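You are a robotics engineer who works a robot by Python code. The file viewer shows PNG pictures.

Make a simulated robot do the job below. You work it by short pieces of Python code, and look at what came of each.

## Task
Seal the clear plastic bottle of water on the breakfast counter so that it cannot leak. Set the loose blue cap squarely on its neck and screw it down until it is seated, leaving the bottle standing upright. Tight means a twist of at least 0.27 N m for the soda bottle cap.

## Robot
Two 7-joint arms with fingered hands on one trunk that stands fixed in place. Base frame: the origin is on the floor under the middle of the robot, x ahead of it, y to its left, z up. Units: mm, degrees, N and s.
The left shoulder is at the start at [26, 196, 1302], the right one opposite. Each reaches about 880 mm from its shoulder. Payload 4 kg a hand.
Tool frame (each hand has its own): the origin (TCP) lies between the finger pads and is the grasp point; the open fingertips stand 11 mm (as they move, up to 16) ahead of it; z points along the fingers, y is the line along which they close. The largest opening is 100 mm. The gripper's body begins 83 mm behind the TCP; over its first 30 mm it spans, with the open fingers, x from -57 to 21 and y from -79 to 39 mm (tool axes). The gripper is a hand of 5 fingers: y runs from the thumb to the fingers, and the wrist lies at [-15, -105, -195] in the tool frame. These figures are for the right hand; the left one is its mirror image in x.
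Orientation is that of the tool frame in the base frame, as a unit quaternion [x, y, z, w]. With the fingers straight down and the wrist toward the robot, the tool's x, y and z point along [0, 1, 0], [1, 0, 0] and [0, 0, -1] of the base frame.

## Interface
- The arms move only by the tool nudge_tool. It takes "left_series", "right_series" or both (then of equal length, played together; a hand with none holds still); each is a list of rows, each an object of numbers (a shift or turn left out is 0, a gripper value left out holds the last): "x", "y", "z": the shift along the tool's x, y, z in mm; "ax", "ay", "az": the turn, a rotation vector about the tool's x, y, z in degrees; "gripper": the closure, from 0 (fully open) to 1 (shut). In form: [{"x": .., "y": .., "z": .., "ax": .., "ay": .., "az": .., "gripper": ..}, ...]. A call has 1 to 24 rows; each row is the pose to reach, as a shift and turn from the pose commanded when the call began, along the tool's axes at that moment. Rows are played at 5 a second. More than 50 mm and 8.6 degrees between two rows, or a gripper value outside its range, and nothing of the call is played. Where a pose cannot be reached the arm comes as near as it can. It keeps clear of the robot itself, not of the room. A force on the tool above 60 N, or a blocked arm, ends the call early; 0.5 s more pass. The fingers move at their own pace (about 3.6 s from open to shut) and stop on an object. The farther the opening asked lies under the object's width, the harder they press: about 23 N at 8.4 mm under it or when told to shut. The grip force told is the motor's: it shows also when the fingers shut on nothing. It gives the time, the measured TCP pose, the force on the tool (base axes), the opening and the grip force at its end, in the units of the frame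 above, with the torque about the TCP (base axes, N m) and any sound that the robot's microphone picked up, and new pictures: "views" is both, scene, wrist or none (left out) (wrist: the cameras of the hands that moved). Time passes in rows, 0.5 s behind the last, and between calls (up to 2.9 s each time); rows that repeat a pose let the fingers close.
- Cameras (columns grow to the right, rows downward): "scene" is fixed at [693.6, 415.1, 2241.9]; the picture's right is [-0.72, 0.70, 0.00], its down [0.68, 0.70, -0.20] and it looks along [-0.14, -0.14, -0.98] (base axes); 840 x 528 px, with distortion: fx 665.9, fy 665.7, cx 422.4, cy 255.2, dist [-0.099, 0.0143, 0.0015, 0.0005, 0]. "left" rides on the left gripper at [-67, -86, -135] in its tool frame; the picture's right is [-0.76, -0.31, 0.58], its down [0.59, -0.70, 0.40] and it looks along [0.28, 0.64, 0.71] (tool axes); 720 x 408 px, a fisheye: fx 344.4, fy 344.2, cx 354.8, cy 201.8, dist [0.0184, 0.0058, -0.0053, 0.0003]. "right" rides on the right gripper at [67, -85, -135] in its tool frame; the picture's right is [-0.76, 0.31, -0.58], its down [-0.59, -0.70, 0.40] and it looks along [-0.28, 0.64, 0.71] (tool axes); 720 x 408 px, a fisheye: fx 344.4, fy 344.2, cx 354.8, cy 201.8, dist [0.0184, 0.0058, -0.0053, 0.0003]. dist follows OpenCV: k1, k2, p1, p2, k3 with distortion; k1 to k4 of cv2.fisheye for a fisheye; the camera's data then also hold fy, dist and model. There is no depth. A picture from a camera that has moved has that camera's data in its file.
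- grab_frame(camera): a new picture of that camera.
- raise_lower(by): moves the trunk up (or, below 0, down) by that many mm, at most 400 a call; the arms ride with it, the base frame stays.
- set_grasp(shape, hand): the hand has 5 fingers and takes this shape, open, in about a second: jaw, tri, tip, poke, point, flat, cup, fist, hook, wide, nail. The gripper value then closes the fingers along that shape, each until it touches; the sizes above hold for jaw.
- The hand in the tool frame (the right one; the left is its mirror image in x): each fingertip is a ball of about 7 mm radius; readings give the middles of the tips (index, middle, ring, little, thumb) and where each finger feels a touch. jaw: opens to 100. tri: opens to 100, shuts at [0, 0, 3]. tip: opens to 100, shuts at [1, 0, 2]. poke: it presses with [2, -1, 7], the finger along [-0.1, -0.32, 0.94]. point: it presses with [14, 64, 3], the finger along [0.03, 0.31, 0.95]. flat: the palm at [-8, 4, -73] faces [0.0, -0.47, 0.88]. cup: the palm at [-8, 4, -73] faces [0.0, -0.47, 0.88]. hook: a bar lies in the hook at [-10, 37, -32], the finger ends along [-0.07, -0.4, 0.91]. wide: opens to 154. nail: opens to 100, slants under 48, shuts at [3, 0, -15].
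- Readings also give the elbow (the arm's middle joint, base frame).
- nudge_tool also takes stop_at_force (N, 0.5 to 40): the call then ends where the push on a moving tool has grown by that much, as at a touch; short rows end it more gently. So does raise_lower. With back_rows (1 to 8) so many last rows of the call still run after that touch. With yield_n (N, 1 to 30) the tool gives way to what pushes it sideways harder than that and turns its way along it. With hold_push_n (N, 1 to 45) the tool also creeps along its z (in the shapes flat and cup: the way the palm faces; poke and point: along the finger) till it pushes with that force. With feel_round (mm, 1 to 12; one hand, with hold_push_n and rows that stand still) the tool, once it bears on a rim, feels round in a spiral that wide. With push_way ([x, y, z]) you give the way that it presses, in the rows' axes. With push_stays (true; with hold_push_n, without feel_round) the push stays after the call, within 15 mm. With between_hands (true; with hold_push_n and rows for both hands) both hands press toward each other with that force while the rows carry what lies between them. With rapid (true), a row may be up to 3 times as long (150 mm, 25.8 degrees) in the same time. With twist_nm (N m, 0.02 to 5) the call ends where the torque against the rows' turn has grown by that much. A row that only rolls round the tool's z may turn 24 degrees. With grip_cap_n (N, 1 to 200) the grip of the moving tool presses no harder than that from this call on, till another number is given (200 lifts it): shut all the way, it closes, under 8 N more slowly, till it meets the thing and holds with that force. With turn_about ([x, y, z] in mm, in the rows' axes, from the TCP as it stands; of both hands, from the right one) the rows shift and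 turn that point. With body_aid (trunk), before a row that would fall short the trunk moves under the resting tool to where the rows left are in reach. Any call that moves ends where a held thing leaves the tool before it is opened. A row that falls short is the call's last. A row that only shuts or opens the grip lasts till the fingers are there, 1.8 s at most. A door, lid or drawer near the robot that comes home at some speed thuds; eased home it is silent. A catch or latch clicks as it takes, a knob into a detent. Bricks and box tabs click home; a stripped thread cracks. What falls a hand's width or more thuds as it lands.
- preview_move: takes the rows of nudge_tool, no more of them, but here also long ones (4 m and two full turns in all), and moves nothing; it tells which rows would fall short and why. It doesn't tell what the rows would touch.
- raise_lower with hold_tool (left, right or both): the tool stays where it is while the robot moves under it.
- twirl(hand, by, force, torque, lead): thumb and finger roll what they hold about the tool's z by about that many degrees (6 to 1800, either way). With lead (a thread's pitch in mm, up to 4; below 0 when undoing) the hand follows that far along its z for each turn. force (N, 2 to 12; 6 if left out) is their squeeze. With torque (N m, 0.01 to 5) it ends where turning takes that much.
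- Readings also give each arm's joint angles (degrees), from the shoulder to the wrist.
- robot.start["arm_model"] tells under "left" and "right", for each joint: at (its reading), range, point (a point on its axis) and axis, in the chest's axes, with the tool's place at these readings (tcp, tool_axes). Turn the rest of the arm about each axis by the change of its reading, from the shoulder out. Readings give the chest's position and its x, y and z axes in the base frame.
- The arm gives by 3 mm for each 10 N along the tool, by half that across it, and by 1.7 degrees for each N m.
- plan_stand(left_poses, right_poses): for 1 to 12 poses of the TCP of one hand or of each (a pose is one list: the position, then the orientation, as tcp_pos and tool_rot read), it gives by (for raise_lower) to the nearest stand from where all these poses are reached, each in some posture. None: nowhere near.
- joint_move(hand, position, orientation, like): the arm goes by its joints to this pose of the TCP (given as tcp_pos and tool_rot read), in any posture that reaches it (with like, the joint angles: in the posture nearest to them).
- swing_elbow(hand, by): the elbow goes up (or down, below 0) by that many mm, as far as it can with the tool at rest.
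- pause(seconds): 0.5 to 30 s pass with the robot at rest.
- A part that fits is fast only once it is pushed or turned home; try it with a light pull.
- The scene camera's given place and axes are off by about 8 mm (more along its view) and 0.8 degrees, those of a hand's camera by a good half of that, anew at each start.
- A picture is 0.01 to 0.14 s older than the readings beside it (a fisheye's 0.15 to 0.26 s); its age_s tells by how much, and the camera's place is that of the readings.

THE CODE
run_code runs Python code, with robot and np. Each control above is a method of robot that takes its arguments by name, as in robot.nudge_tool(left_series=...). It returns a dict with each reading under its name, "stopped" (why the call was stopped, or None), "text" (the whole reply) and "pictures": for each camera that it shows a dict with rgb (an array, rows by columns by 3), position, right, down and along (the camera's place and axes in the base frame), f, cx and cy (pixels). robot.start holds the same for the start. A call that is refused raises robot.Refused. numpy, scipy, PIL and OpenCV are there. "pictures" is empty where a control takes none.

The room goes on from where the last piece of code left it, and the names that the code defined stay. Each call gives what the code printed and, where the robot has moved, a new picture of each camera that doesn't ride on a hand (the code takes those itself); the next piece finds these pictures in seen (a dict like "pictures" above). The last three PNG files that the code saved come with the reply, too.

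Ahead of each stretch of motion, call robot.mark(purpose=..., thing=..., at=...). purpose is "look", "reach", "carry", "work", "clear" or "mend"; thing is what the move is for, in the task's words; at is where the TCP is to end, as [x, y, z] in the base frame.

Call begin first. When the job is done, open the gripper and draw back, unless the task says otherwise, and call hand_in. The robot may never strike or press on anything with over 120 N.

Request:
begin()

```text
The code runs in /workdir/runs/start0.
time_s: 0.0
left_tcp_pos: [348.7, 448.5, 1284.7]
left_tool_rot: [0.707, 0.708, 0.0, -0.001]
left_contact_force: [0.5, -0.6, -0.2]
left_wrist_torque: [-0.01, -0.02, 0.0]
left_grip_width: 99.8
left_gripper_force: 0.0
left_shape: jaw
left_fingertips: [[-6.6, 54.8, -0.1], [10.8, 57.1, 3.7], [27.3, 57.6, -0.2], [42.8, 53.6, -20.7], [0.5, -57.9, 3.1]]
left_joint angles: [1.4, 74.8, 49.5, 120.2, 84.9, -105.8, 18.9]
left_elbow: [45.1, 533.3, 1233.6]
right_tcp_pos: [584.8, 57.8, 1221.1]
right_tool_rot: [0.707, 0.707, 0.0, 0.0]
right_contact_force: [0.4, 0.2, -0.1]
right_wrist_torque: [0.02, -0.02, 0.0]
right_grip_width: 99.8
right_gripper_force: 0.1
right_shape: jaw
right_fingertips: [[6.6, 54.8, -0.3], [-11.2, 56.7, 4.4], [-28.2, 57.2, -0.6], [-43.4, 53.7, -21.4], [-0.4, -58.3, 3.3]]
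right_joint angles: [109.3, 14.3, -94.0, 87.9, -108.6, 80.8, -104.2]
right_elbow: [349.0, -251.7, 1404.8]
trunk travel left (down, up): [-499.0, 248.0]
chest position: [15.6, 0.9, 1301.3]
chest axes: [[0.9996, 0.0001, -0.0286], [-0.0001, 1.0, -0.0002], [0.0286, 0.0002, 0.9996]]
at 0 s; pictures: scene
```

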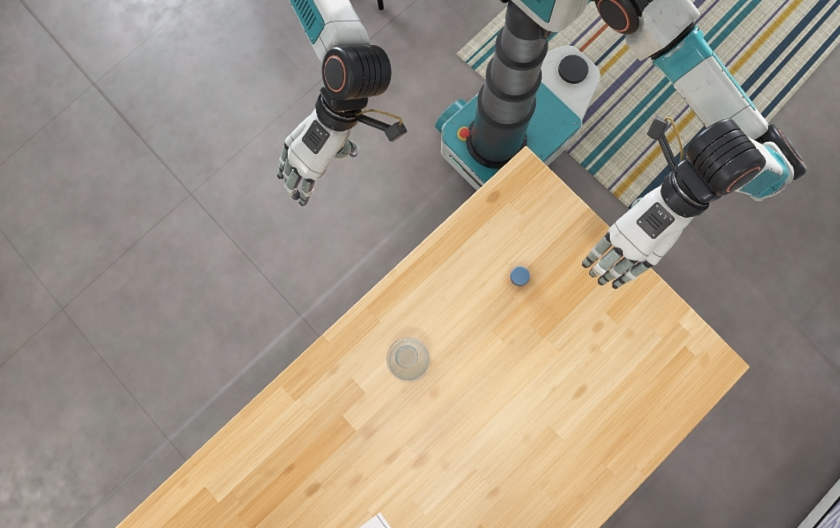

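```python
import json
from PIL import Image
print(robot.start.keys())
for k,v in robot.start.items():
    if k not in ('pictures','text'): print(k, v)
P={}
for c in ['scene','left','right']:
    r=robot.grab_frame(camera=c)
    p=r['pictures'][c]; P[c]=p
    print(c,{k:v for k,v in p.items() if k!='rgb'})
    im=Image.fromarray(p['rgb']); im=im.resize((im.width*2,im.height*2),Image.LANCZOS); im.save(f'{c}0.png')
```

```text
dict_keys(['stopped', 'text', 'time_s', 'left_tcp_pos', 'left_tool_rot', 'left_contact_force', 'left_wrist_torque', 'left_grip_width', 'left_gripper_force', 'left_shape', 'left_fingertips', 'left_joint angles', 'left_elbow', 'right_tcp_pos', 'right_tool_rot', 'right_contact_force', 'right_wrist_torque', 'right_grip_width', 'right_gripper_force', 'right_shape', 'right_fingertips', 'right_joint angles', 'right_elbow', 'trunk travel left (down, up)', 'chest position', 'chest axes', 'pictures', 'arm_model'])
stopped None
time_s 0.0
left_tcp_pos [348.7, 448.5, 1284.7]
left_tool_rot [0.707, 0.708, 0.0, -0.001]
left_contact_force [0.5, -0.6, -0.2]
left_wrist_torque [-0.01, -0.02, 0.0]
left_grip_width 99.8
left_gripper_force 0.0
left_shape jaw
left_fingertips [[-6.6, 54.8, -0.1], [10.8, 57.1, 3.7], [27.3, 57.6, -0.2], [42.8, 53.6, -20.7], [0.5, -57.9, 3.1]]
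left_joint angles [1.4, 74.8, 49.5, 120.2, 84.9, -105.8, 18.9]
left_elbow [45.1, 533.3, 1233.6]
right_tcp_pos [584.8, 57.8, 1221.1]
right_tool_rot [0.707, 0.707, 0.0, 0.0]
right_contact_force [0.4, 0.2, -0.1]
right_wrist_torque [0.02, -0.02, 0.0]
right_grip_width 99.8
right_gripper_force 0.1
right_shape jaw
right_fingertips [[6.6, 54.8, -0.3], [-11.2, 56.7, 4.4], [-28.2, 57.2, -0.6], [-43.4, 53.7, -21.4], [-0.4, -58.3, 3.3]]
right_joint angles [109.3, 14.3, -94.0, 87.9, -108.6, 80.8, -104.2]
right_elbow [349.0, -251.7, 1404.8]
trunk travel left (down, up) [-499.0, 248.0]
chest position [15.6, 0.9, 1301.3]
chest axes [[0.9996, 0.0001, -0.0286], [-0.0001, 1.0, -0.0002], [0.0286, 0.0002, 0.9996]]
arm_model {'left': {'at': [1.42, 74.78, 49.52, 120.17, 84.86, -105.84, 18.93], 'range': [[-66.0, 170.0], [-23.0, 147.0], [-147.0, 147.0], [2.0, 144.0], [-164.0, 164.0], [-115.0, 115.0], [-172.0, 172.0]], 'point': [[10.3, 125.0, 0.3], [10.3, 196.0, 0.3], [11.2, 295.3, -26.7], [32.2, 533.2, -66.8], [96.4, 530.0, 17.3], [211.9, 462.7, 186.2], [246.5, 462.8, 143.5]], 'axis': [[0.0, -1.0, -0.0002], [0.9995, 0.0, 0.0321], [-0.0084, -0.965, 0.2623], [0.7804, -0.1703, -0.6017], [-0.5363, 0.3124, -0.7841], [-0.2503, -0.9461, -0.2057], [-0.6291, -0.0026, 0.7773]], 'slides': [False, False, False, False, False, False, False], 'tcp': [323.8, 448.2, -5.0], 'tool_axes': [[-0.0019, 1.0, 0.0018], [0.9994, 0.0019, 0.0346], [0.0346, 0.0018, -0.9994]]}, 'right': {'at': [109.31, 14.3, -94.05, 87.9, -108.58, 80.83, -104.22], 'range': [[-66.0, 170.0], [-23.0, 147.0], [-147.0, 147.0], [2.0, 144.0], [-164.0, 164.0], [-115.0, 115.0], [-172.0, 172.0]], 'point': [[10.3, -125.4, 0.2], [10.3, -196.4, 0.2], [104.2, -221.9, 33.9], [331.1, -251.8, 113.0], [387.9, -163.4, 125.9], [450.1, 42.7, 132.1], [484.8, 42.7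, 89.4]], 'axis': [[0.0, -1.0, -0.0002], [0.3377, 0.0002, -0.9412], [0.9121, -0.2471, 0.3272], [-0.3205, 0.0683, 0.9448], [0.289, 0.9569, 0.0289], [-0.753, 0.2459, -0.6104], [0.6297, -0.0001, -0.7768]], 'slides': [False, False, False, False, False, False, False], 'tcp': [562.2, 57.7, -59.0], 'tool_axes': [[0.0003, 1.0, 0.0001], [0.9994, -0.0003, 0.0354], [0.0354, 0.0001, -0.9994]]}}
scene {'position': array([ 693.6,  415.1, 2241.9]), 'right': array([-0.7162,  0.6979,  0.    ]), 'down': array([ 0.6837,  0.7017, -0.2005]), 'along': array([-0.1399, -0.1436, -0.9797]), 'f': 665.9, 'cx': 422.4, 'cy': 255.2, 'fy': 665.7, 'dist': array([-0.099 ,  0.0143,  0.0015,  0.0005,  0.    ]), 'model': 'radial', 'age_s': 0.077}
left {'position': array([ 264.6,  381.7, 1420.1]), 'right': array([-0.3059, -0.7563, -0.5784]), 'down': array([-0.7041,  0.5886, -0.3972]), 'along': array([ 0.6407,  0.2857, -0.7125]), 'f': 344.4, 'cx': 354.8, 'cy': 201.8, 'fy': 344.2, 'dist': array([ 0.0184,  0.0058, -0.0053,  0.0003]), 'model': 'fisheye', 'age_s': 0.234}
right {'position': array([ 500.4,  124.6, 1356.6]), 'right': array([ 0.3083, -0.7555,  0.5781]), 'down': array([-0.7018, -0.5909, -0.398 ]), 'along': array([ 0.6422, -0.283 , -0.7124]), 'f': 344.4, 'cx': 354.8, 'cy': 201.8, 'fy': 344.2, 'dist': array([ 0.0184,  0.0058, -0.0053,  0.0003]), 'model': 'fisheye', 'age_s': 0.184}
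at 0 s; pictures: scene0.png, left0.png, right0.png
```

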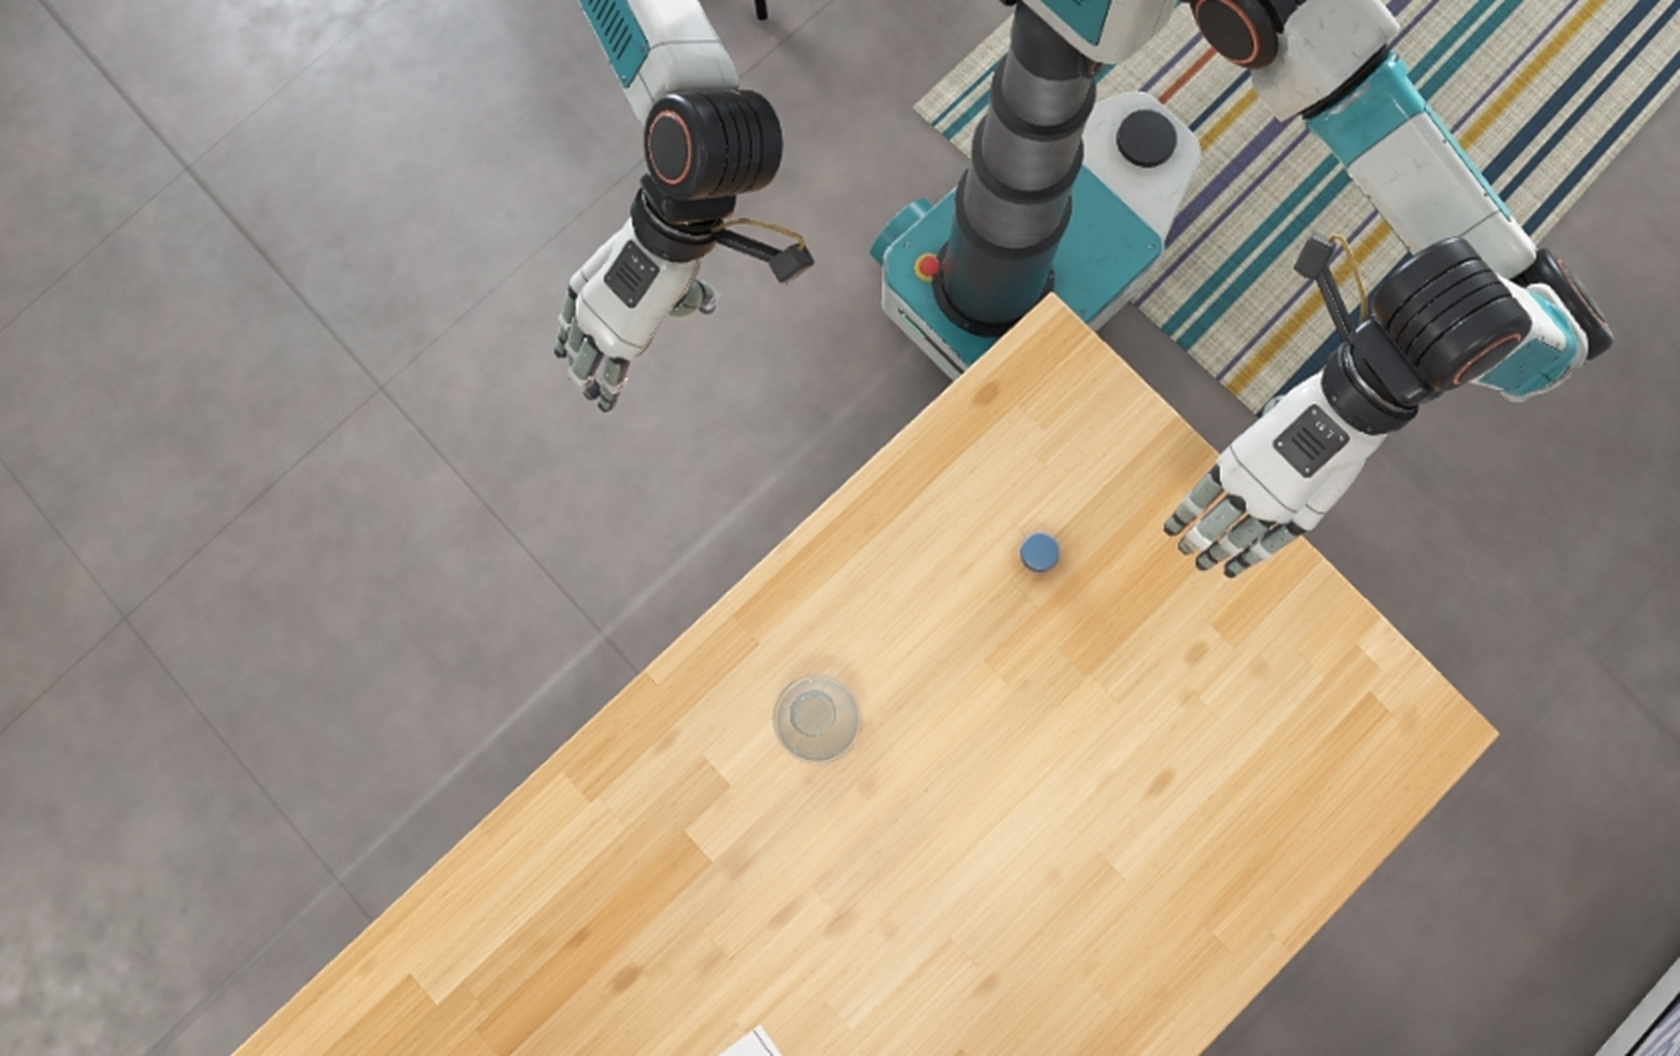

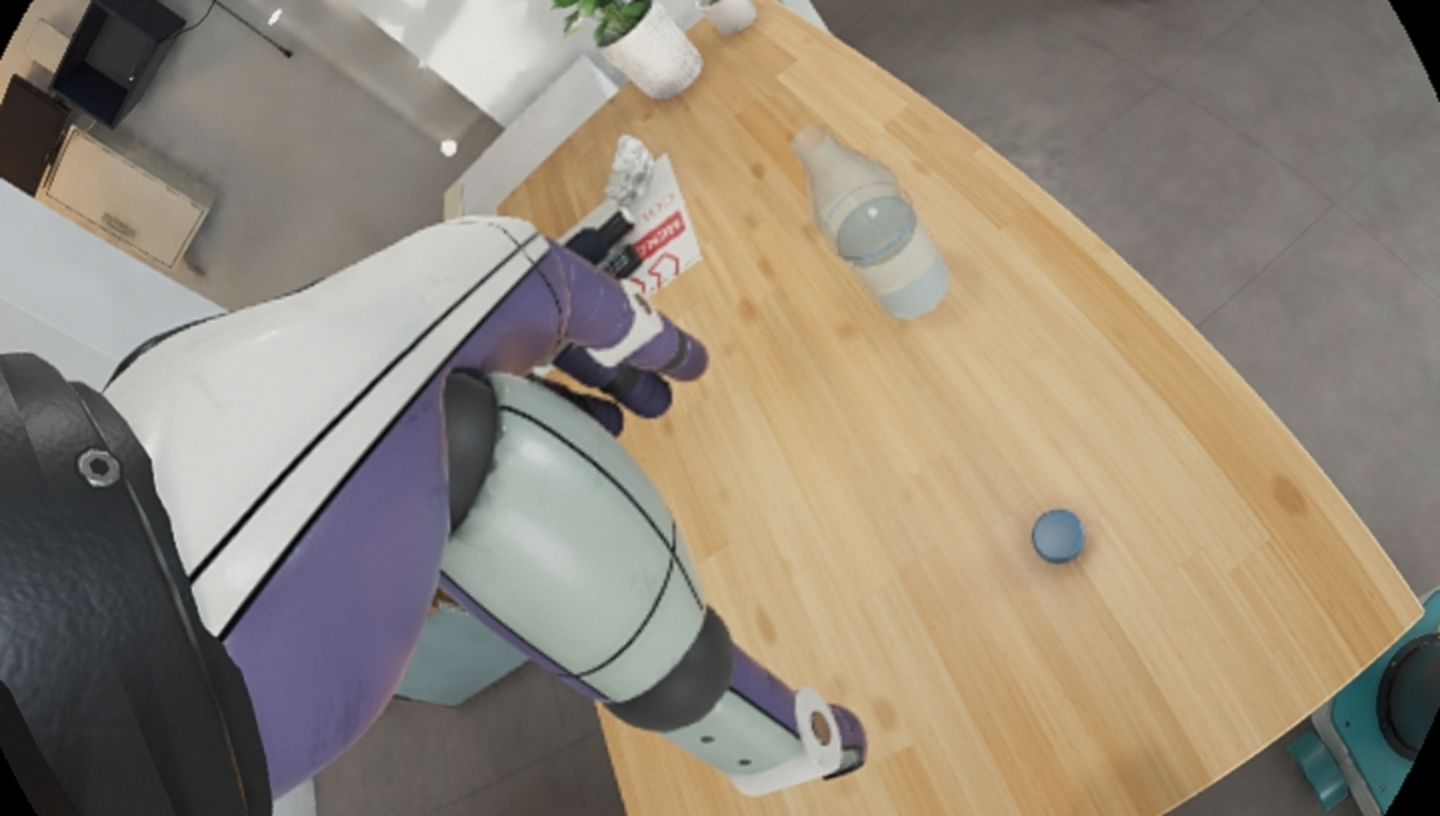

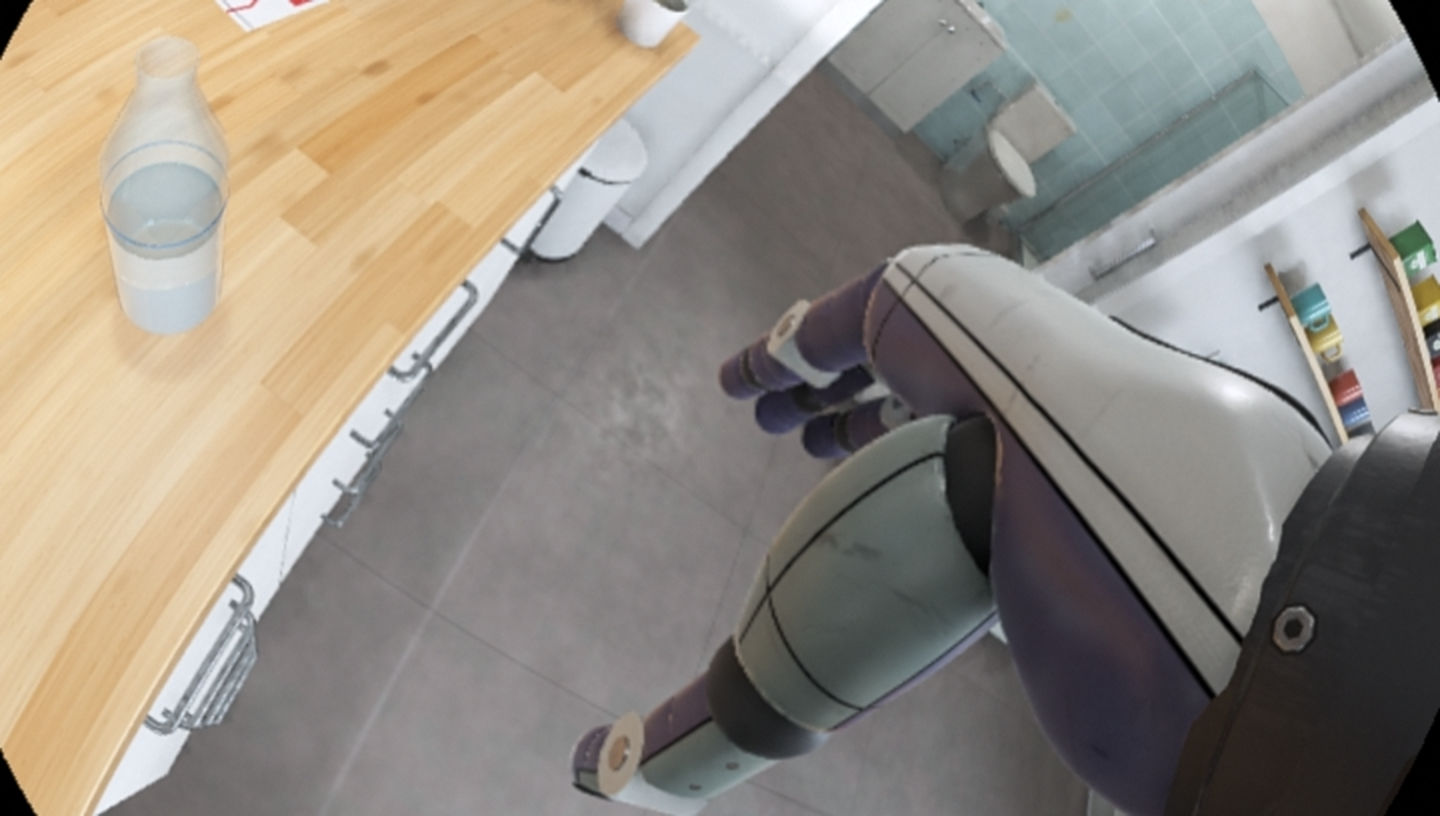

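```python
import cv2
from scipy.spatial.transform import Rotation as Rot
from PIL import ImageDraw
def KD(p):
    return np.array([[p['f'],0,p['cx']],[0,p['fy'],p['cy']],[0,0,1.]]), np.array(p['dist'],float)
def Rc(p): return np.array([p['right'],p['down'],p['along']],float).T
def ray(p,u,v):
    K,D=KD(p); pt=np.array([[[u,v]]],float)
    n=(cv2.fisheye.undistortPoints(pt,K,D) if p['model']=='fisheye' else cv2.undistortPoints(pt,K,D))[0,0]
    d=Rc(p)@np.array([n[0],n[1],1]); return np.array(p['position'],float), d/np.linalg.norm(d)
def proj(p,X):
    X=np.atleast_2d(np.array(X,float)); K,D=KD(p)
    c=(X-p['position'])@np.linalg.inv(Rc(p)).T
    if p['model']=='fisheye':
        r=np.hypot(c[:,0],c[:,1]); th=np.arctan2(r,c[:,2]); td=th*(1+D[0]*th**2+D[1]*th**4+D[2]*th**6+D[3]*th**8)
        return np.c_[K[0,0]*td*c[:,0]/r+K[0,2],K[1,1]*td*c[:,1]/r+K[1,2]]
    return cv2.projectPoints(c,np.zeros(3),np.zeros(3),K,D)[0][:,0]
def tri(rays):
    A=np.zeros((3,3));b=np.zeros(3)
    for o,d in rays:
        M=np.eye(3)-np.outer(d,d);A+=M;b+=M@o
    X=np.linalg.solve(A,b)
    return X,[np.linalg.norm(np.cross(X-o,d)).round(1) for o,d in rays]
def onz(p,u,v,z):
    o,d=ray(p,u,v); return o+d*(z-o[2])/d[2]
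def crop(p,box,s,name=None,curves=(),grid=20,enh=False):
    x0,y0,x1,y1=box
    a=p['rgb'][y0:y1,x0:x1]
    if enh:
        a=a.astype(float); lo=np.percentile(a,1,axis=(0,1)); hi=np.percentile(a,99.5,axis=(0,1)); a=np.clip((a-lo)/(hi-lo)*255,0,255)
    im=Image.fromarray(a.astype(np.uint8)).resize(((x1-x0)*s,(y1-y0)*s),Image.BICUBIC)
    d=ImageDraw.Draw(im)
    f=lambda u,v:((u-x0+.5)*s,(v-y0+.5)*s)
    if grid:
        for u in range((x0//grid+1)*grid,x1,grid):
            d.line([f(u,y0),f(u,y0+8/s)],fill=(255,0,0)); d.text(f(u,y0+8/s),str(u),fill=(255,0,0))
        for v in range((y0//grid+1)*grid,y1,grid):
            d.line([f(x0,v),f(x0+8/s,v)],fill=(255,0,0)); d.text(f(x0+8/s,v),str(v),fill=(255,0,0))
    for c in curves:
        for u,v in proj(p,c):
            a_,b_=f(u,v); d.ellipse([a_-1,b_-1,a_+1,b_+1],fill=(255,0,0))
    if name: im.save(name)
    return im
def avg(cam,n=8):
    ps=[robot.grab_frame(camera=cam)['pictures'][cam] for _ in range(n)]
    p=dict(ps[-1]); p['rgb']=np.mean([q['rgb'].astype(float) for q in ps],0); return p
def side(ims,name):
    W=sum(i.width for i in ims);H=max(i.height for i in ims);o=Image.new('RGB',(W,H));x=0
    for i in ims:o.paste(i,(x,0));x+=i.width
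    o.save(name)
P={c:avg(c,4) for c in ['scene','left','right']}
side([crop(P['scene'],(378,328,438,388),12,grid=10),crop(P['scene'],(500,256,540,296),12,grid=10)],'a.png')
side([crop(P['left'],(380,50,490,170),7,grid=10),crop(P['left'],(505,245,555,295),12,grid=10)],'b.png')
crop(P['right'],(30,5,140,180),6,'c.png',grid=10)
print(robot.grab_frame(camera='scene')['text'])
```

```text
taken
at 0 s; pictures: a.png, b.png, c.png
```

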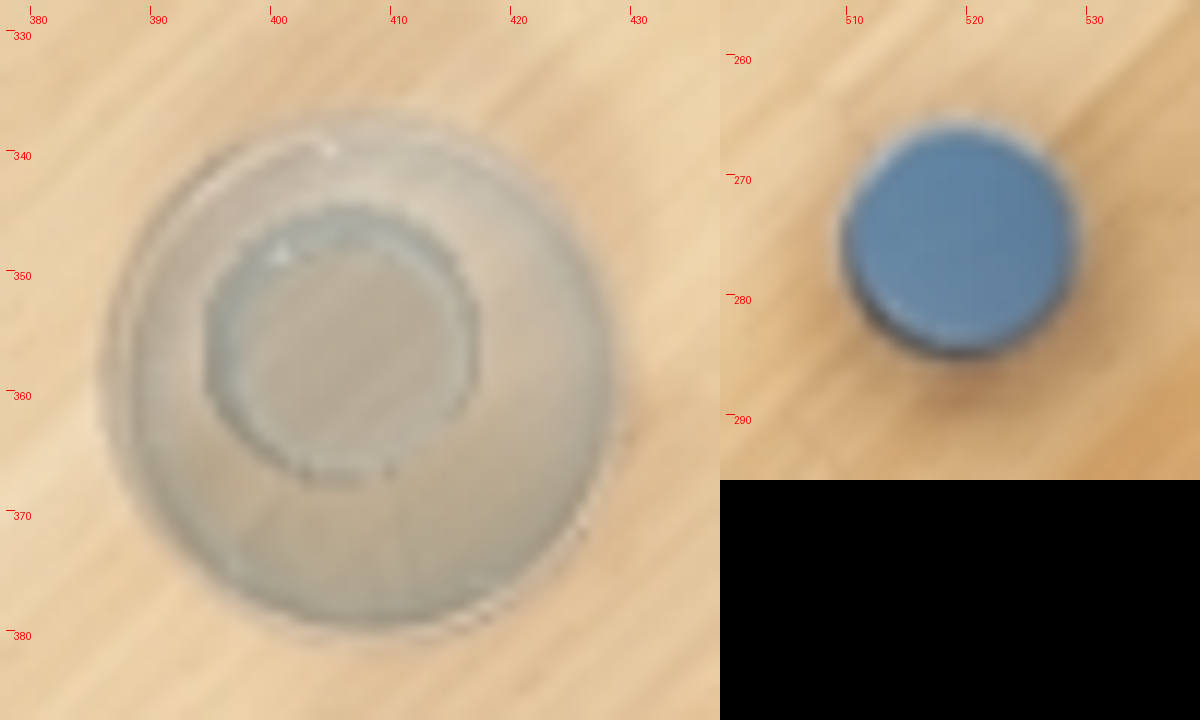

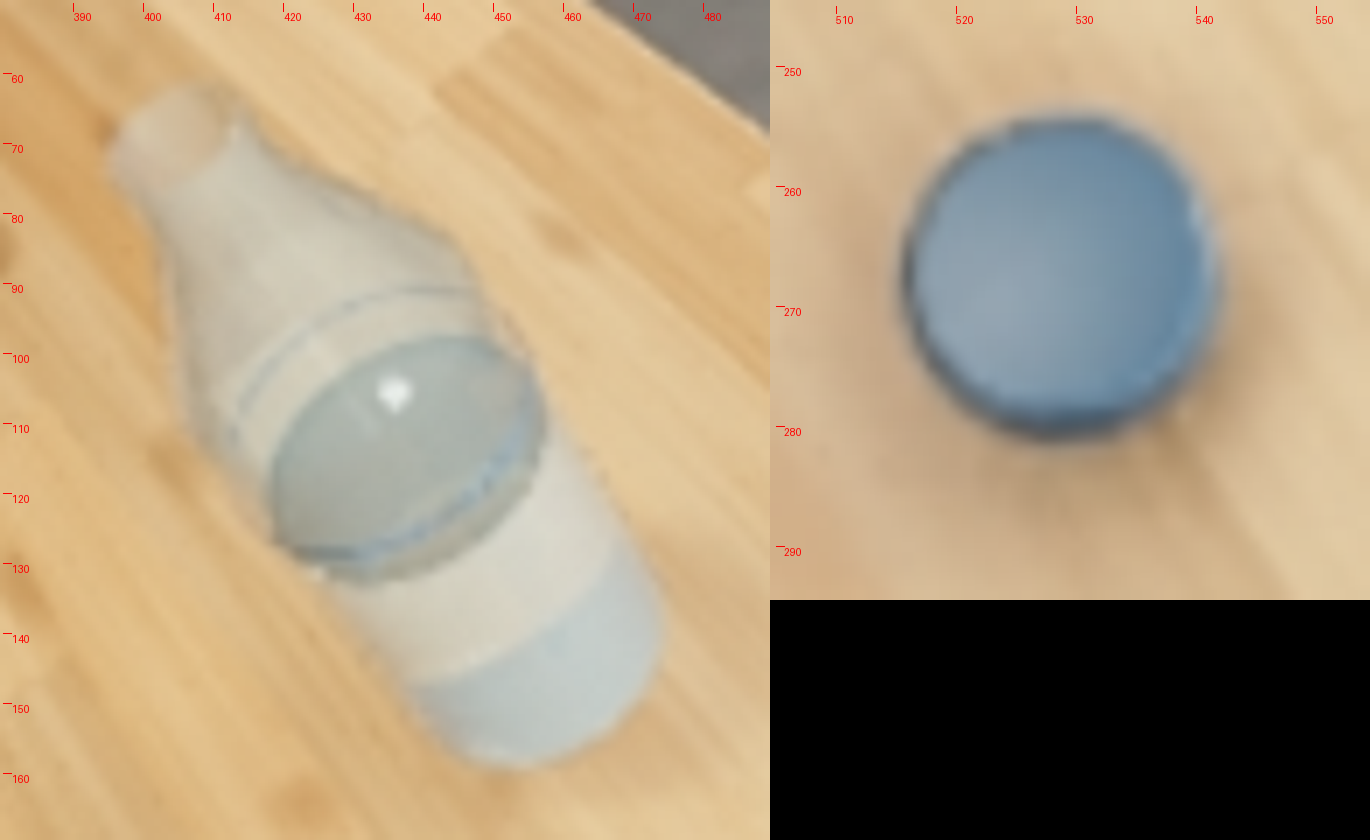

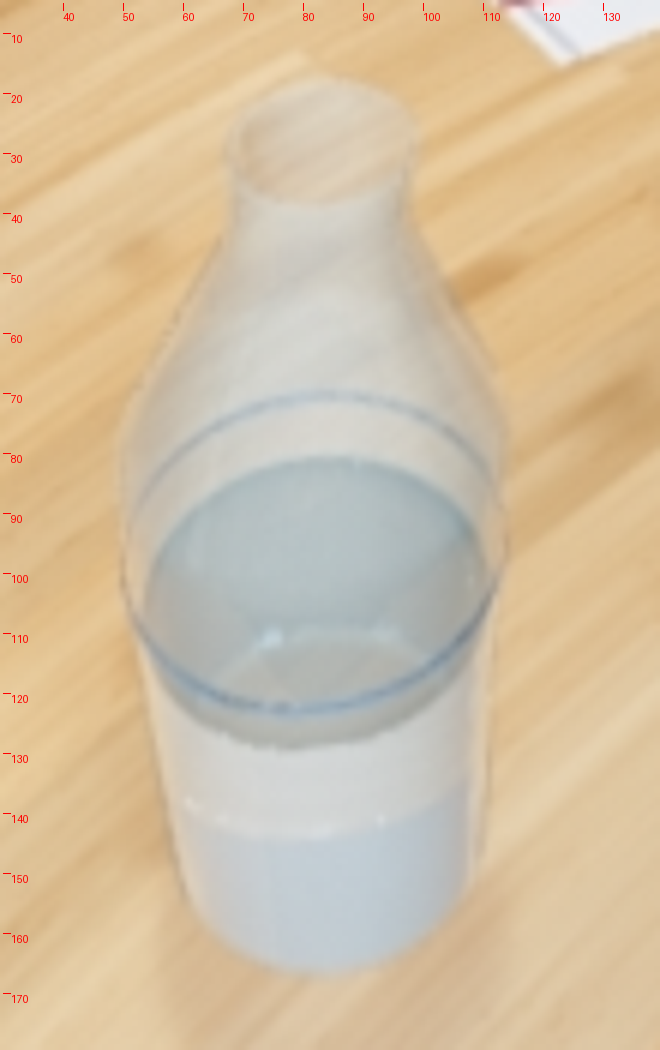

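```python
S,L,R=P['scene'],P['left'],P['right']
print('neck LR',tri([ray(L,404.5,69),ray(R,83,28)]))
print('neck LRS',tri([ray(L,404.5,69),ray(R,83,28),ray(S,406.5,357.5)]))
print('cap',tri([ray(L,528.5,266.7),ray(S,519.3,275.3)]))
print('water',tri([ray(L,437.8,115),ray(R,82,104.5)]))
print('corner',tri([ray(L,711.5,305),ray(S,525.5,145.5)]))
print('paper corner',tri([ray(L,333,77),ray(S,379,512),ray(R,123,15)]),tri([ray(L,351.5,130),ray(S,379,512),ray(R,123,15)]))
print('knot',tri([ray(L,644,247.5),ray(S,493,196)]))
print('knot2',tri([ray(L,379,85.5),ray(S,312.5,489.5),ray(R,188,33)]))
# rectified top views
def ortho(p,z,x0=150,x1=1050,y0=150,y1=750,s=1):
    xs=np.arange(x1,x0,-1/s);ys=np.arange(y1,y0,-1/s)
    Y,X=np.meshgrid(ys,xs);uv=proj(p,np.c_[X.ravel(),Y.ravel(),np.full(X.size,z)]).reshape(X.shape+(2,)).astype(np.float32)
    return cv2.remap(p['rgb'].astype(np.float32),uv[...,0],uv[...,1],cv2.INTER_CUBIC).clip(0,255).astype(np.uint8)
side([Image.fromarray(ortho(p,915)) for p in (S,L,R)],'a.png')
```

```text
neck LR (array([ 683.71340016,  347.72453474, 1113.81632202]), [np.float64(2.1), np.float64(2.1)])
neck LRS (array([ 678.60750342,  350.41880266, 1116.10436478]), [np.float64(3.5), np.float64(6.0), np.float64(7.9)])
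cap (array([400.79676457, 382.29888383, 950.9737205 ]), [np.float64(5.8), np.float64(5.8)])
water (array([683.90645457, 347.90013994, 995.30505699]), [np.float64(2.3), np.float64(2.3)])
corner (array([211.14646026, 216.19863277, 985.08103772]), [np.float64(2.6), np.float64(2.6)])
paper corner (array([ 890.20144702,  477.90502127, 1012.68806372]), [np.float64(50.2), np.float64(35.9), np.float64(56.6)]) (array([917.58285257, 519.61628102, 904.83908555]), [np.float64(2.0), np.float64(3.8), np.float64(4.3)])
knot (array([324.12159696, 238.47661404, 959.69038953]), [np.float64(0.7), np.float64(0.7)])
knot2 (array([980.1953318 , 399.70464223, 909.19381943]), [np.float64(2.5), np.float64(3.6), np.float64(4.6)])
at 0 s; pictures: a.png
```

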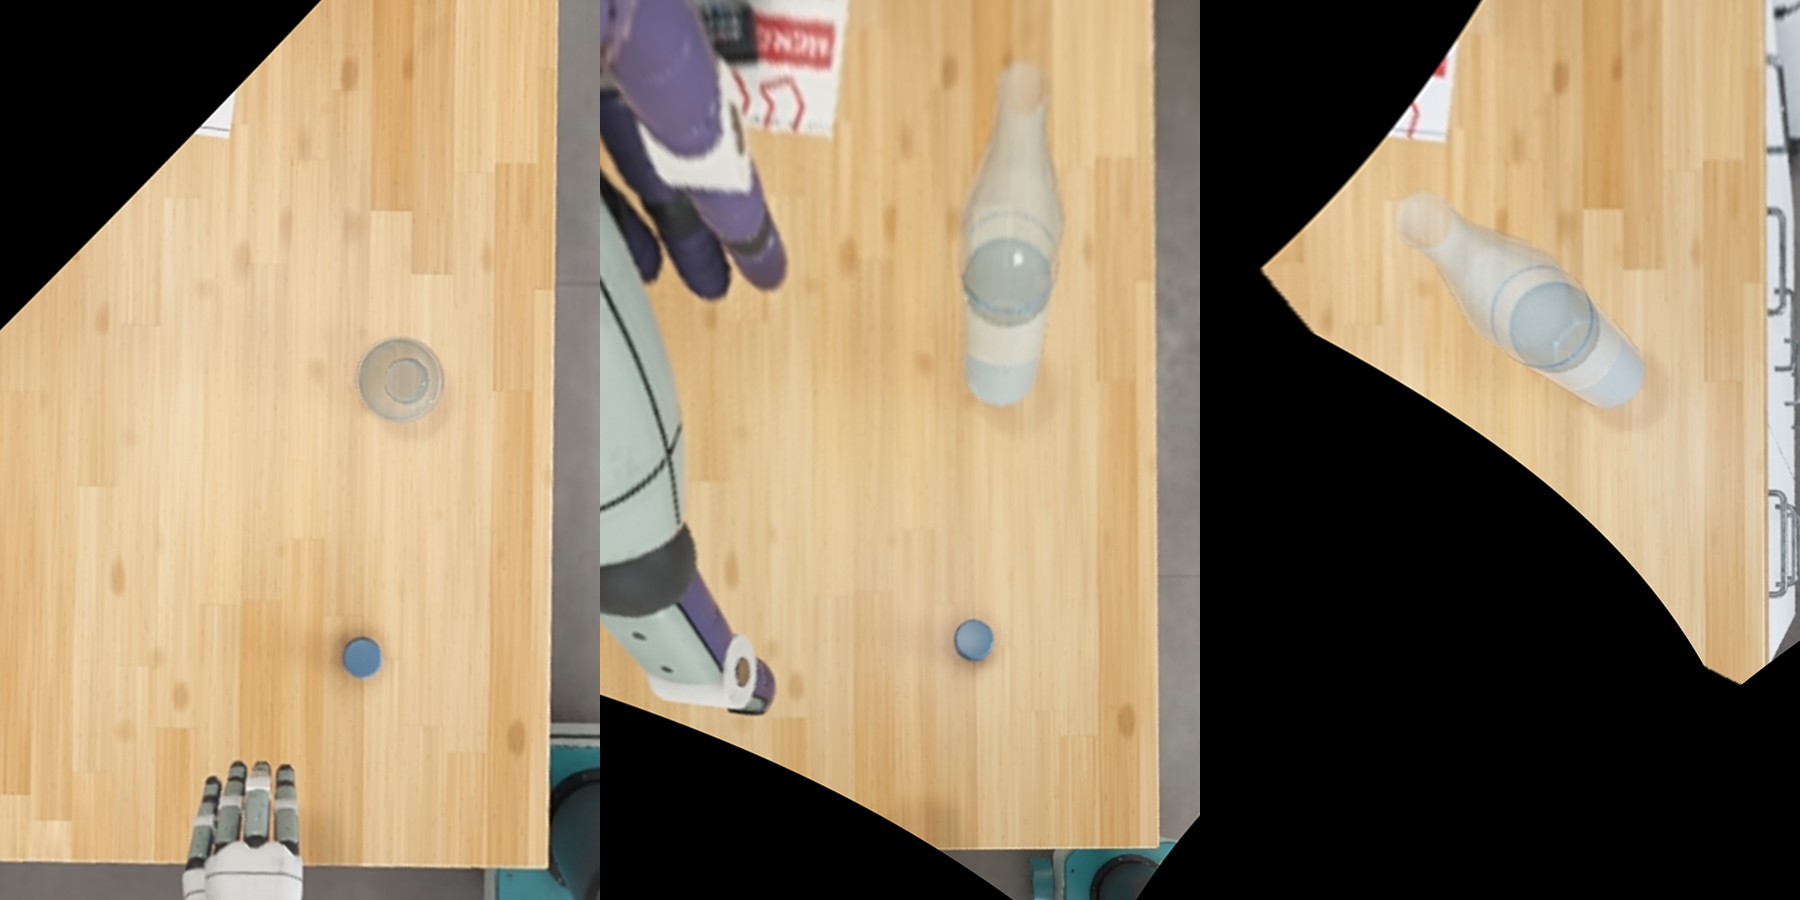

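```python
def Rside(a,pitch=0):
    # right hand, tool x up, z at azimuth a
    a=np.radians(a); z=np.array([np.cos(a),np.sin(a),0]); x=np.array([0,0,1.]); y=np.cross(z,x)
    return Rot.from_matrix(np.c_[x,y,z])*Rot.from_euler('y',-pitch,degrees=True)
def Rdown(a):
    # tool y at azimuth a
    a=np.radians(a); y=np.array([np.cos(a),np.sin(a),0]); z=np.array([0,0,-1.]); x=np.cross(y,z)
    return Rot.from_matrix(np.c_[x,y,z])
def pose(p,r): return [float(v) for v in p]+[float(v) for v in r.as_quat()]
for a in (50,60,68,75,85):
  for z in (980,1010):
    r=robot.plan_stand(right_poses=[pose([684,348,z],Rside(a))])
    print(a,z,r['text'])
for a in (-60,-40,-20,0,20,40,60,80):
    r=robot.plan_stand(right_poses=[pose([684,348,1000],Rside(68))],left_poses=[pose([684,348,1125],Rdown(a))])
    print(a,r['text'])
```

```text
50 980 by: -400.0
50 1010 by: -400.0
60 980 by: -400.0
60 1010 by: -400.0
68 980 by: -400.0
68 1010 by: -400.0
75 980 by: -400.0
75 1010 by: -400.0
85 980 by: -400.0
85 1010 by: -400.0
-60 by: None
-40 by: None
-20 by: -200.0
0 by: -300.0
20 by: -300.0
40 by: -300.0
60 by: -300.0
80 by: None
at 0 s; pictures: scene
```

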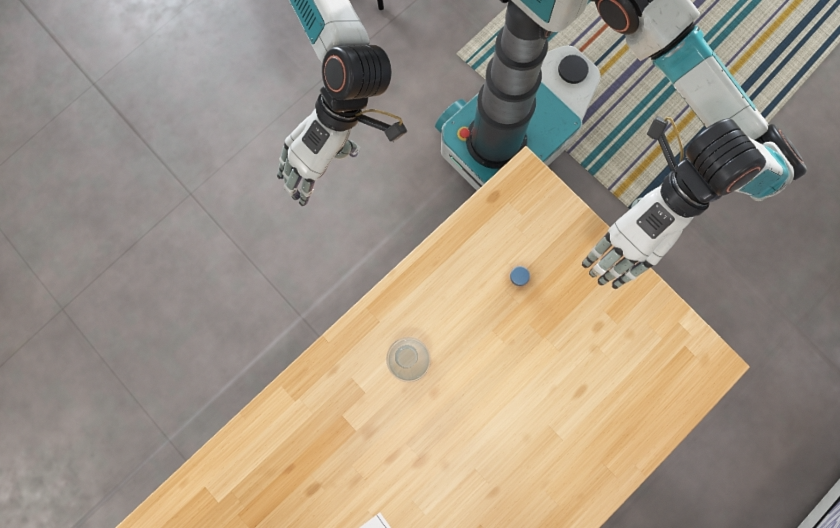

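```python
from scipy.optimize import least_squares
AM=robot.start['arm_model']
def fk(h,q,cp,ca):
    m=AM[h]; Rm=np.eye(3); t=np.zeros(3); pts=[]
    for i in range(7):
        p=np.array(m['point'][i]); ax=np.array(m['axis'][i]); ax=ax/np.linalg.norm(ax)
        pts.append(Rm@p+t)
        Ri=Rot.from_rotvec(ax*np.radians(q[i]-m['at'][i])).as_matrix()
        t=Rm@(p-Ri@p)+t; Rm=Rm@Ri
    C=np.array(ca).T
    tcp=C@(Rm@np.array(m['tcp'])+t)+cp; Rt=C@Rm@np.array(m['tool_axes']).T
    return tcp,Rt,[C@p+cp for p in pts]
cp0=np.array(robot.start['chest position']); ca0=robot.start['chest axes']
for h in ('left','right'):
    tcp,Rt,pts=fk(h,AM[h]['at'],cp0,ca0); print(h,tcp.round(1),np.round(pts,0).tolist())
    for e in (2,5,10,15,20,30,40):
        q=list(AM[h]['at']); q[3]=e; _,_,p=fk(h,q,cp0,ca0); print(e,np.linalg.norm(p[5]-p[1]).round(1),end='; ')
    print(Rt.T@(pts[5]-tcp))
def ik(h,pos,r,q0,cp,ca=ca0,w=0.02):
    lo,hi=np.array(AM[h]['range']).T
    def f(q):
        t,Rt,_=fk(h,q,cp,ca); return np.r_[t-pos,np.degrees((Rot.from_matrix(Rt)*r.inv()).as_rotvec())*3,w*(q-q0)]
    s=least_squares(f,np.clip(q0,lo+.1,hi-.1),bounds=(lo,hi)); return s.x,np.linalg.norm(s.fun[:6])
for x in (860,880,900,920,950,1000):
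    print(x,[robot.plan_stand(right_poses=[pose([x,-196,z],Rside(28))])['text'] for z in (1300,1100,1000,900,800)])
```

```text
left [ 339.1  449.1 1287. ] [[26.0, 126.0, 1301.0], [26.0, 197.0, 1301.0], [26.0, 296.0, 1274.0], [46.0, 534.0, 1233.0], [112.0, 531.0, 1316.0], [233.0, 464.0, 1481.0], [266.0, 464.0, 1438.0]]
2 660.9; 5 662.0; 10 662.7; 15 662.2; 20 660.5; 30 653.2; 40 641.0; [  15.05560451 -105.19161381 -194.93441687]
right [ 575.9   58.6 1226.2] [[26.0, -124.0, 1301.0], [26.0, -195.0, 1301.0], [121.0, -221.0, 1332.0], [350.0, -251.0, 1405.0], [407.0, -162.0, 1416.0], [469.0, 44.0, 1420.0], [503.0, 44.0, 1377.0]]
2 660.9; 5 662.0; 10 662.7; 15 662.3; 20 660.5; 30 653.2; 40 641.0; [ -15.01569799 -105.26528908 -194.95876272]
860 ['by: -100.0', 'by: -400.0', 'by: -400.0', 'by: -400.0', 'by: -400.0']
880 ['by: -100.0', 'by: -400.0', 'by: -400.0', 'by: -400.0', 'by: -400.0']
900 ['by: None', 'by: -400.0', 'by: -400.0', 'by: -400.0', 'by: -400.0']
920 ['by: None', 'by: -400.0', 'by: -400.0', 'by: -400.0', 'by: -400.0']
950 ['by: None', 'by: None', 'by: -400.0', 'by: -400.0', 'by: -400.0']
1000 ['by: None', 'by: None', 'by: None', 'by: None', 'by: None']
at 0 s; pictures: scene
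```

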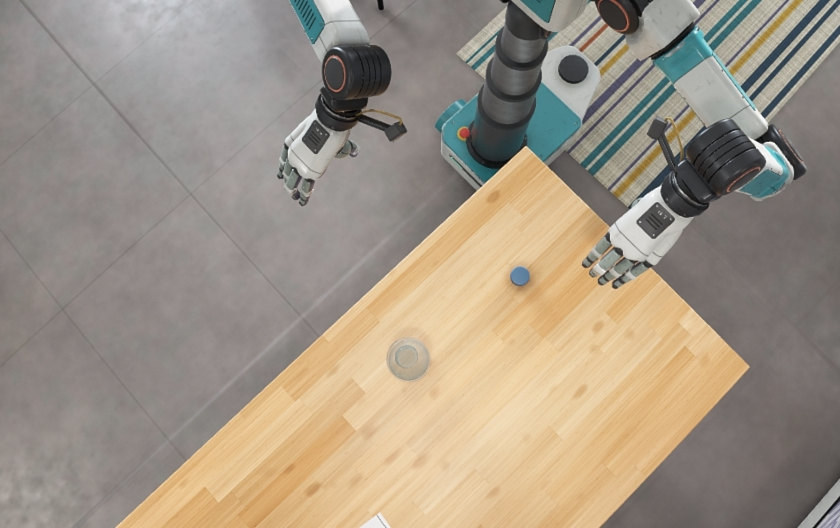

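```python
from scipy.spatial.transform import Slerp
st=robot.start
def cur(h,s=None):
    s=s or st; return np.array(s[h+'_tcp_pos'],float),Rot.from_quat(s[h+'_tool_rot'])
def simpath(h,q,cp,wps,n=8,ca=ca0,allp=False):
    t,Rt,_=fk(h,q,cp,ca); p0,r0=t,Rot.from_matrix(Rt); q=np.array(q,float)
    for p1,r1 in wps:
        sl=Slerp([0,1],Rot.concatenate([r0,r1])); em=0
        for s in np.linspace(0,1,n+1)[1:]:
            q,e=ik(h,p0+(np.array(p1)-p0)*s,sl(s),q,cp,ca); em=max(e,em)
        pts=fk(h,q,cp,ca)[2]
        print(h,np.round(p1),q.round(0),'err',round(em,1),'elbow',pts[3].round(0),'wrist',pts[5].round(0))
        p0,r0=np.array(p1,float),r1
    return q
B=np.array([684,348,1005.])
for dz in (-200,):
    cp=cp0+[0,0,dz]
    for a in (55,62,68):
        r=Rside(a); simpath('right',AM['right']['at'],cp,[(B-r.apply([0,0,90]),r),(B,r)])
    simpath('left',AM['left']['at'],cp,[([408,378,980],Rdown(20)),([408,378,925],Rdown(20)),([500,370,1100],Rdown(35)),([684,348,1150],Rdown(65)),([684,348,1120],Rdown(65)),([684,348,1120],Rdown(20)),([684,348,1120],Rdown(-25))])
```

```text
right [ 632.  274. 1005.] [ 111.  -21. -138.   74. -164.   63.   49.] err 0.1 elbow [ 327.  -52. 1186.] wrist [434. 175. 990.]
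right [ 684.  348. 1005.] [  97.  -23. -120.   48. -164.   46.   21.] err 26.9 elbow [ 332.  -37. 1115.] wrist [ 483.  227. 1021.]
right [ 642.  269. 1005.] [ 116.  -23. -145.   75. -164.   54.   58.] err 11.3 elbow [ 317.  -45. 1209.] wrist [ 450.  155. 1001.]
right [ 684.  348. 1005.] [  98.  -23. -124.   47. -164.   39.   24.] err 24.4 elbow [ 332.  -38. 1122.] wrist [ 494.  217. 1023.]
right [ 650.  265. 1005.] [  40.  -23.  -22.   71. -164.   24. -108.] err 21.9 elbow [241. -51. 875.] wrist [501. 101. 979.]
right [ 684.  348. 1005.] [  63.  -23.  -41.   39. -164.   11.  -80.] err 34.7 elbow [308. -43. 976.] wrist [546. 167. 997.]
left [408 378 980] [ -9.  89.  26. 131.  67. -84.  60.] err 0.0 elbow [  54.  540. 1104.] wrist [ 304.  356. 1175.]
left [408 378 925] [-13.  85.  21. 133.  58. -80.  62.] err 0.0 elbow [  48.  540. 1074.] wrist [ 304.  356. 1120.]
left [ 500  370 1100] [-21. 123.  36. 107.  87. -77.  72.] err 0.0 elbow [ 126.  474. 1280.] wrist [ 405.  322. 1295.]
left [ 684  348 1150] [-66. 147.  89.  55.  60. -99.  77.] err 24.2 elbow [ 307.  358. 1219.] wrist [ 590.  269. 1334.]
left [ 684  348 1120] [-66. 147.  83.  55.  64. -97.  80.] err 23.3 elbow [ 308.  359. 1216.] wrist [ 598.  267. 1308.]
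left [ 684  348 1120] [-66. 140.  86.  58.  77. -79.  37.] err 12.4 elbow [ 288.  393. 1209.] wrist [ 580.  326. 1315.]
left [ 684  348 1120] [-66. 143.  83.  39. 110. -75. -23.] err 0.0 elbow [ 295.  382. 1211.] wrist [ 595.  406. 1315.]
at 0 s; pictures: none, as the robot has not moved
```

```python
import time
def _rot(ax,t):
    x,y,z=ax;c,s=np.cos(t),np.sin(t);C=1-c
    return np.array([[c+x*x*C,x*y*C-z*s,x*z*C+y*s],[y*x*C+z*s,c+y*y*C,y*z*C-x*s],[z*x*C-y*s,z*y*C+x*s,c+z*z*C]])
MM={h:dict(P=np.array(AM[h]['point']),A=np.array(AM[h]['axis'])/np.linalg.norm(AM[h]['axis'],axis=1)[:,None],at=np.array(AM[h]['at']),tcp=np.array(AM[h]['tcp']),T=np.array(AM[h]['tool_axes']).T,lo=np.array(AM[h]['range'])[:,0],hi=np.array(AM[h]['range'])[:,1]) for h in AM}
def fkj(h,q,cp,ca):
    m=MM[h];Rm=np.array(ca).T.copy();t=np.array(cp,float);pts=[];axs=[]
    for i in range(7):
        p=m['P'][i];pts.append(Rm@p+t);axs.append(Rm@m['A'][i])
        Ri=_rot(m['A'][i],np.radians(q[i]-m['at'][i]));t=Rm@(p-Ri@p)+t;Rm=Rm@Ri
    tcp=Rm@m['tcp']+t;pts=np.array(pts);axs=np.array(axs)
    J=np.r_[np.cross(axs,tcp-pts).T*np.pi/180,axs.T*3]
    return tcp,Rm@m['T'],pts,J
def ik2(h,pos,r,q,cp,ca=ca0,mar=0,it=60):
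    m=MM[h];q=np.array(q,float);Rg=r.as_matrix();lo=m['lo']+mar;hi=m['hi']-mar
    for k in range(it):
        t,Rt,pts,J=fkj(h,q,cp,ca)
        e=np.r_[pos-t,np.degrees(cv2.Rodrigues(Rg@Rt.T)[0].ravel())*3]
        if np.linalg.norm(e)<.2:break
        J=J.copy()
        for _ in range(2):
            dq=J.T@np.linalg.solve(J@J.T+.2*np.eye(6),e)
            bad=((q<=lo)&(dq<0))|((q>=hi)&(dq>0))
            if not bad.any():break
            J[:,bad]=0
        dq*=min(1,20/max(np.abs(dq).max(),1e-9));q=np.clip(q+dq,lo,hi)
    return q,np.linalg.norm(e),pts
rng=np.random.default_rng(0)
def gik(h,pos,r,cp,ca=ca0,n=14,mar=0):
    m=MM[h];out=[ik2(h,np.array(pos,float),r,rng.uniform(m['lo'],m['hi']),cp,ca,mar) for _ in range(n)]
    return sorted(out,key=lambda o:(round(o[1]),-np.minimum(o[0]-m['lo'],m['hi']-o[0]).min()))
t0=time.time()
for dz in (-150,-200,-250,-300):
    for a in (55,65,75,85,95):
        o=gik('right',B,Rside(a),cp0+[0,0,dz])[0]; print(dz,a,o[0].round(0),round(o[1],1),o[2][3].round(0))
print(time.time()-t0)
```

```text
-150 55 [  73.  -23.  -90.   38.  -25.  -43. -168.] 14.9 [ 314.  -33. 1054.]
-150 65 [ 73. -23. -90.  33. 147.  31.  19.] 2.6 [ 314.  -33. 1055.]
-150 75 [  78.  -22. -104.   29.  -43.  -21. -133.] 0.2 [ 322.  -38. 1072.]
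-150 85 [ 76. -23. -97.  20.  74.  13. 102.] 3.9 [ 318.  -34. 1068.]
-150 95 [ 74. -23. -80.  16.   9.  18. 149.] 16.7 [ 318.  -34. 1067.]
-200 55 [ 78. -23. -90.  41. 163.  45.   8.] 8.7 [ 322.  -33. 1031.]
-200 65 [  77.  -21.  -88.   39.  -22.  -33. -170.] 0.1 [ 327.  -44. 1027.]
-200 75 [ 68. -21. -61.  38. -28. -14. 165.] 0.2 [317. -48. 991.]
-200 85 [ 77. -20. -80.  29.  74.   5.  87.] 0.3 [ 331.  -52. 1027.]
-200 95 [ 79. -23. -84.  16.   8.  18. 157.] 8.9 [ 324.  -34. 1042.]
-250 55 [  86.  -23.  -96.   43.   -5.  -47. -172.] 5.3 [ 329.  -34. 1023.]
-250 65 [ 70. -23. -59.  44. -25. -31. 160.] 0.2 [316. -37. 955.]
-250 75 [ 102.  -23. -133.   43.  -10.  -26. -123.] 0.1 [ 332.  -41. 1087.]
-250 85 [  89.  -17. -102.   35.  124.    9.   65.] 0.2 [ 344.  -65. 1032.]
-250 95 [ 81. -23. -66.  18. 151. -18.  -1.] 4.4 [ 328.  -36. 1009.]
-300 55 [  95.  -23. -100.   44.    6.  -47. -172.] 4.6 [ 330.  -34. 1015.]
-300 65 [ 75. -23. -57.  45. -17. -34. 153.] 0.1 [324. -38. 929.]
-300 75 [ 71. -23. -46.  44.   1. -22. 125.] 0.1 [322. -41. 917.]
-300 85 [ 77. -20. -52.  37.  48. -12.  90.] 0.2 [335. -55. 942.]
-300 95 [  93.  -23. -108.   17.   29.   19.  168.] 2.0 [ 331.  -35. 1002.]
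3.3147995471954346
at 0 s; pictures: none, as the robot has not moved
```

```python
t0=time.time()
def feas(w,r):
    p=np.array(w)-r.apply([-15,-105,-195])
    return robot.plan_stand(right_poses=[pose(p,r)])['by']
for z in (1400,1300,1200,1150,1100,1050,1000,900,800,700,600):
    lo,hi=600,860;b=None
    r=Rside(60)
    for k in range(6):
        m=(lo+hi)/2; f=feas([m,-196,z],r)
        if f is None: hi=m
        else: lo=m;b=f
    print(z,lo,b,round(time.time()-t0))
    if time.time()-t0>100:break
```

```text
1400 648.75 100.0 1
1300 656.875 -100.0 2
1200 677.1875 -200.0 3
1150 693.4375 -300.0 4
1100 713.75 -400.0 5
1050 730.0 -400.0 7
1000 738.125 -400.0 8
900 746.25 -400.0 9
800 742.1875 -400.0 10
700 717.8125 -400.0 11
600 673.125 -400.0 13
at 0 s; pictures: scene
```

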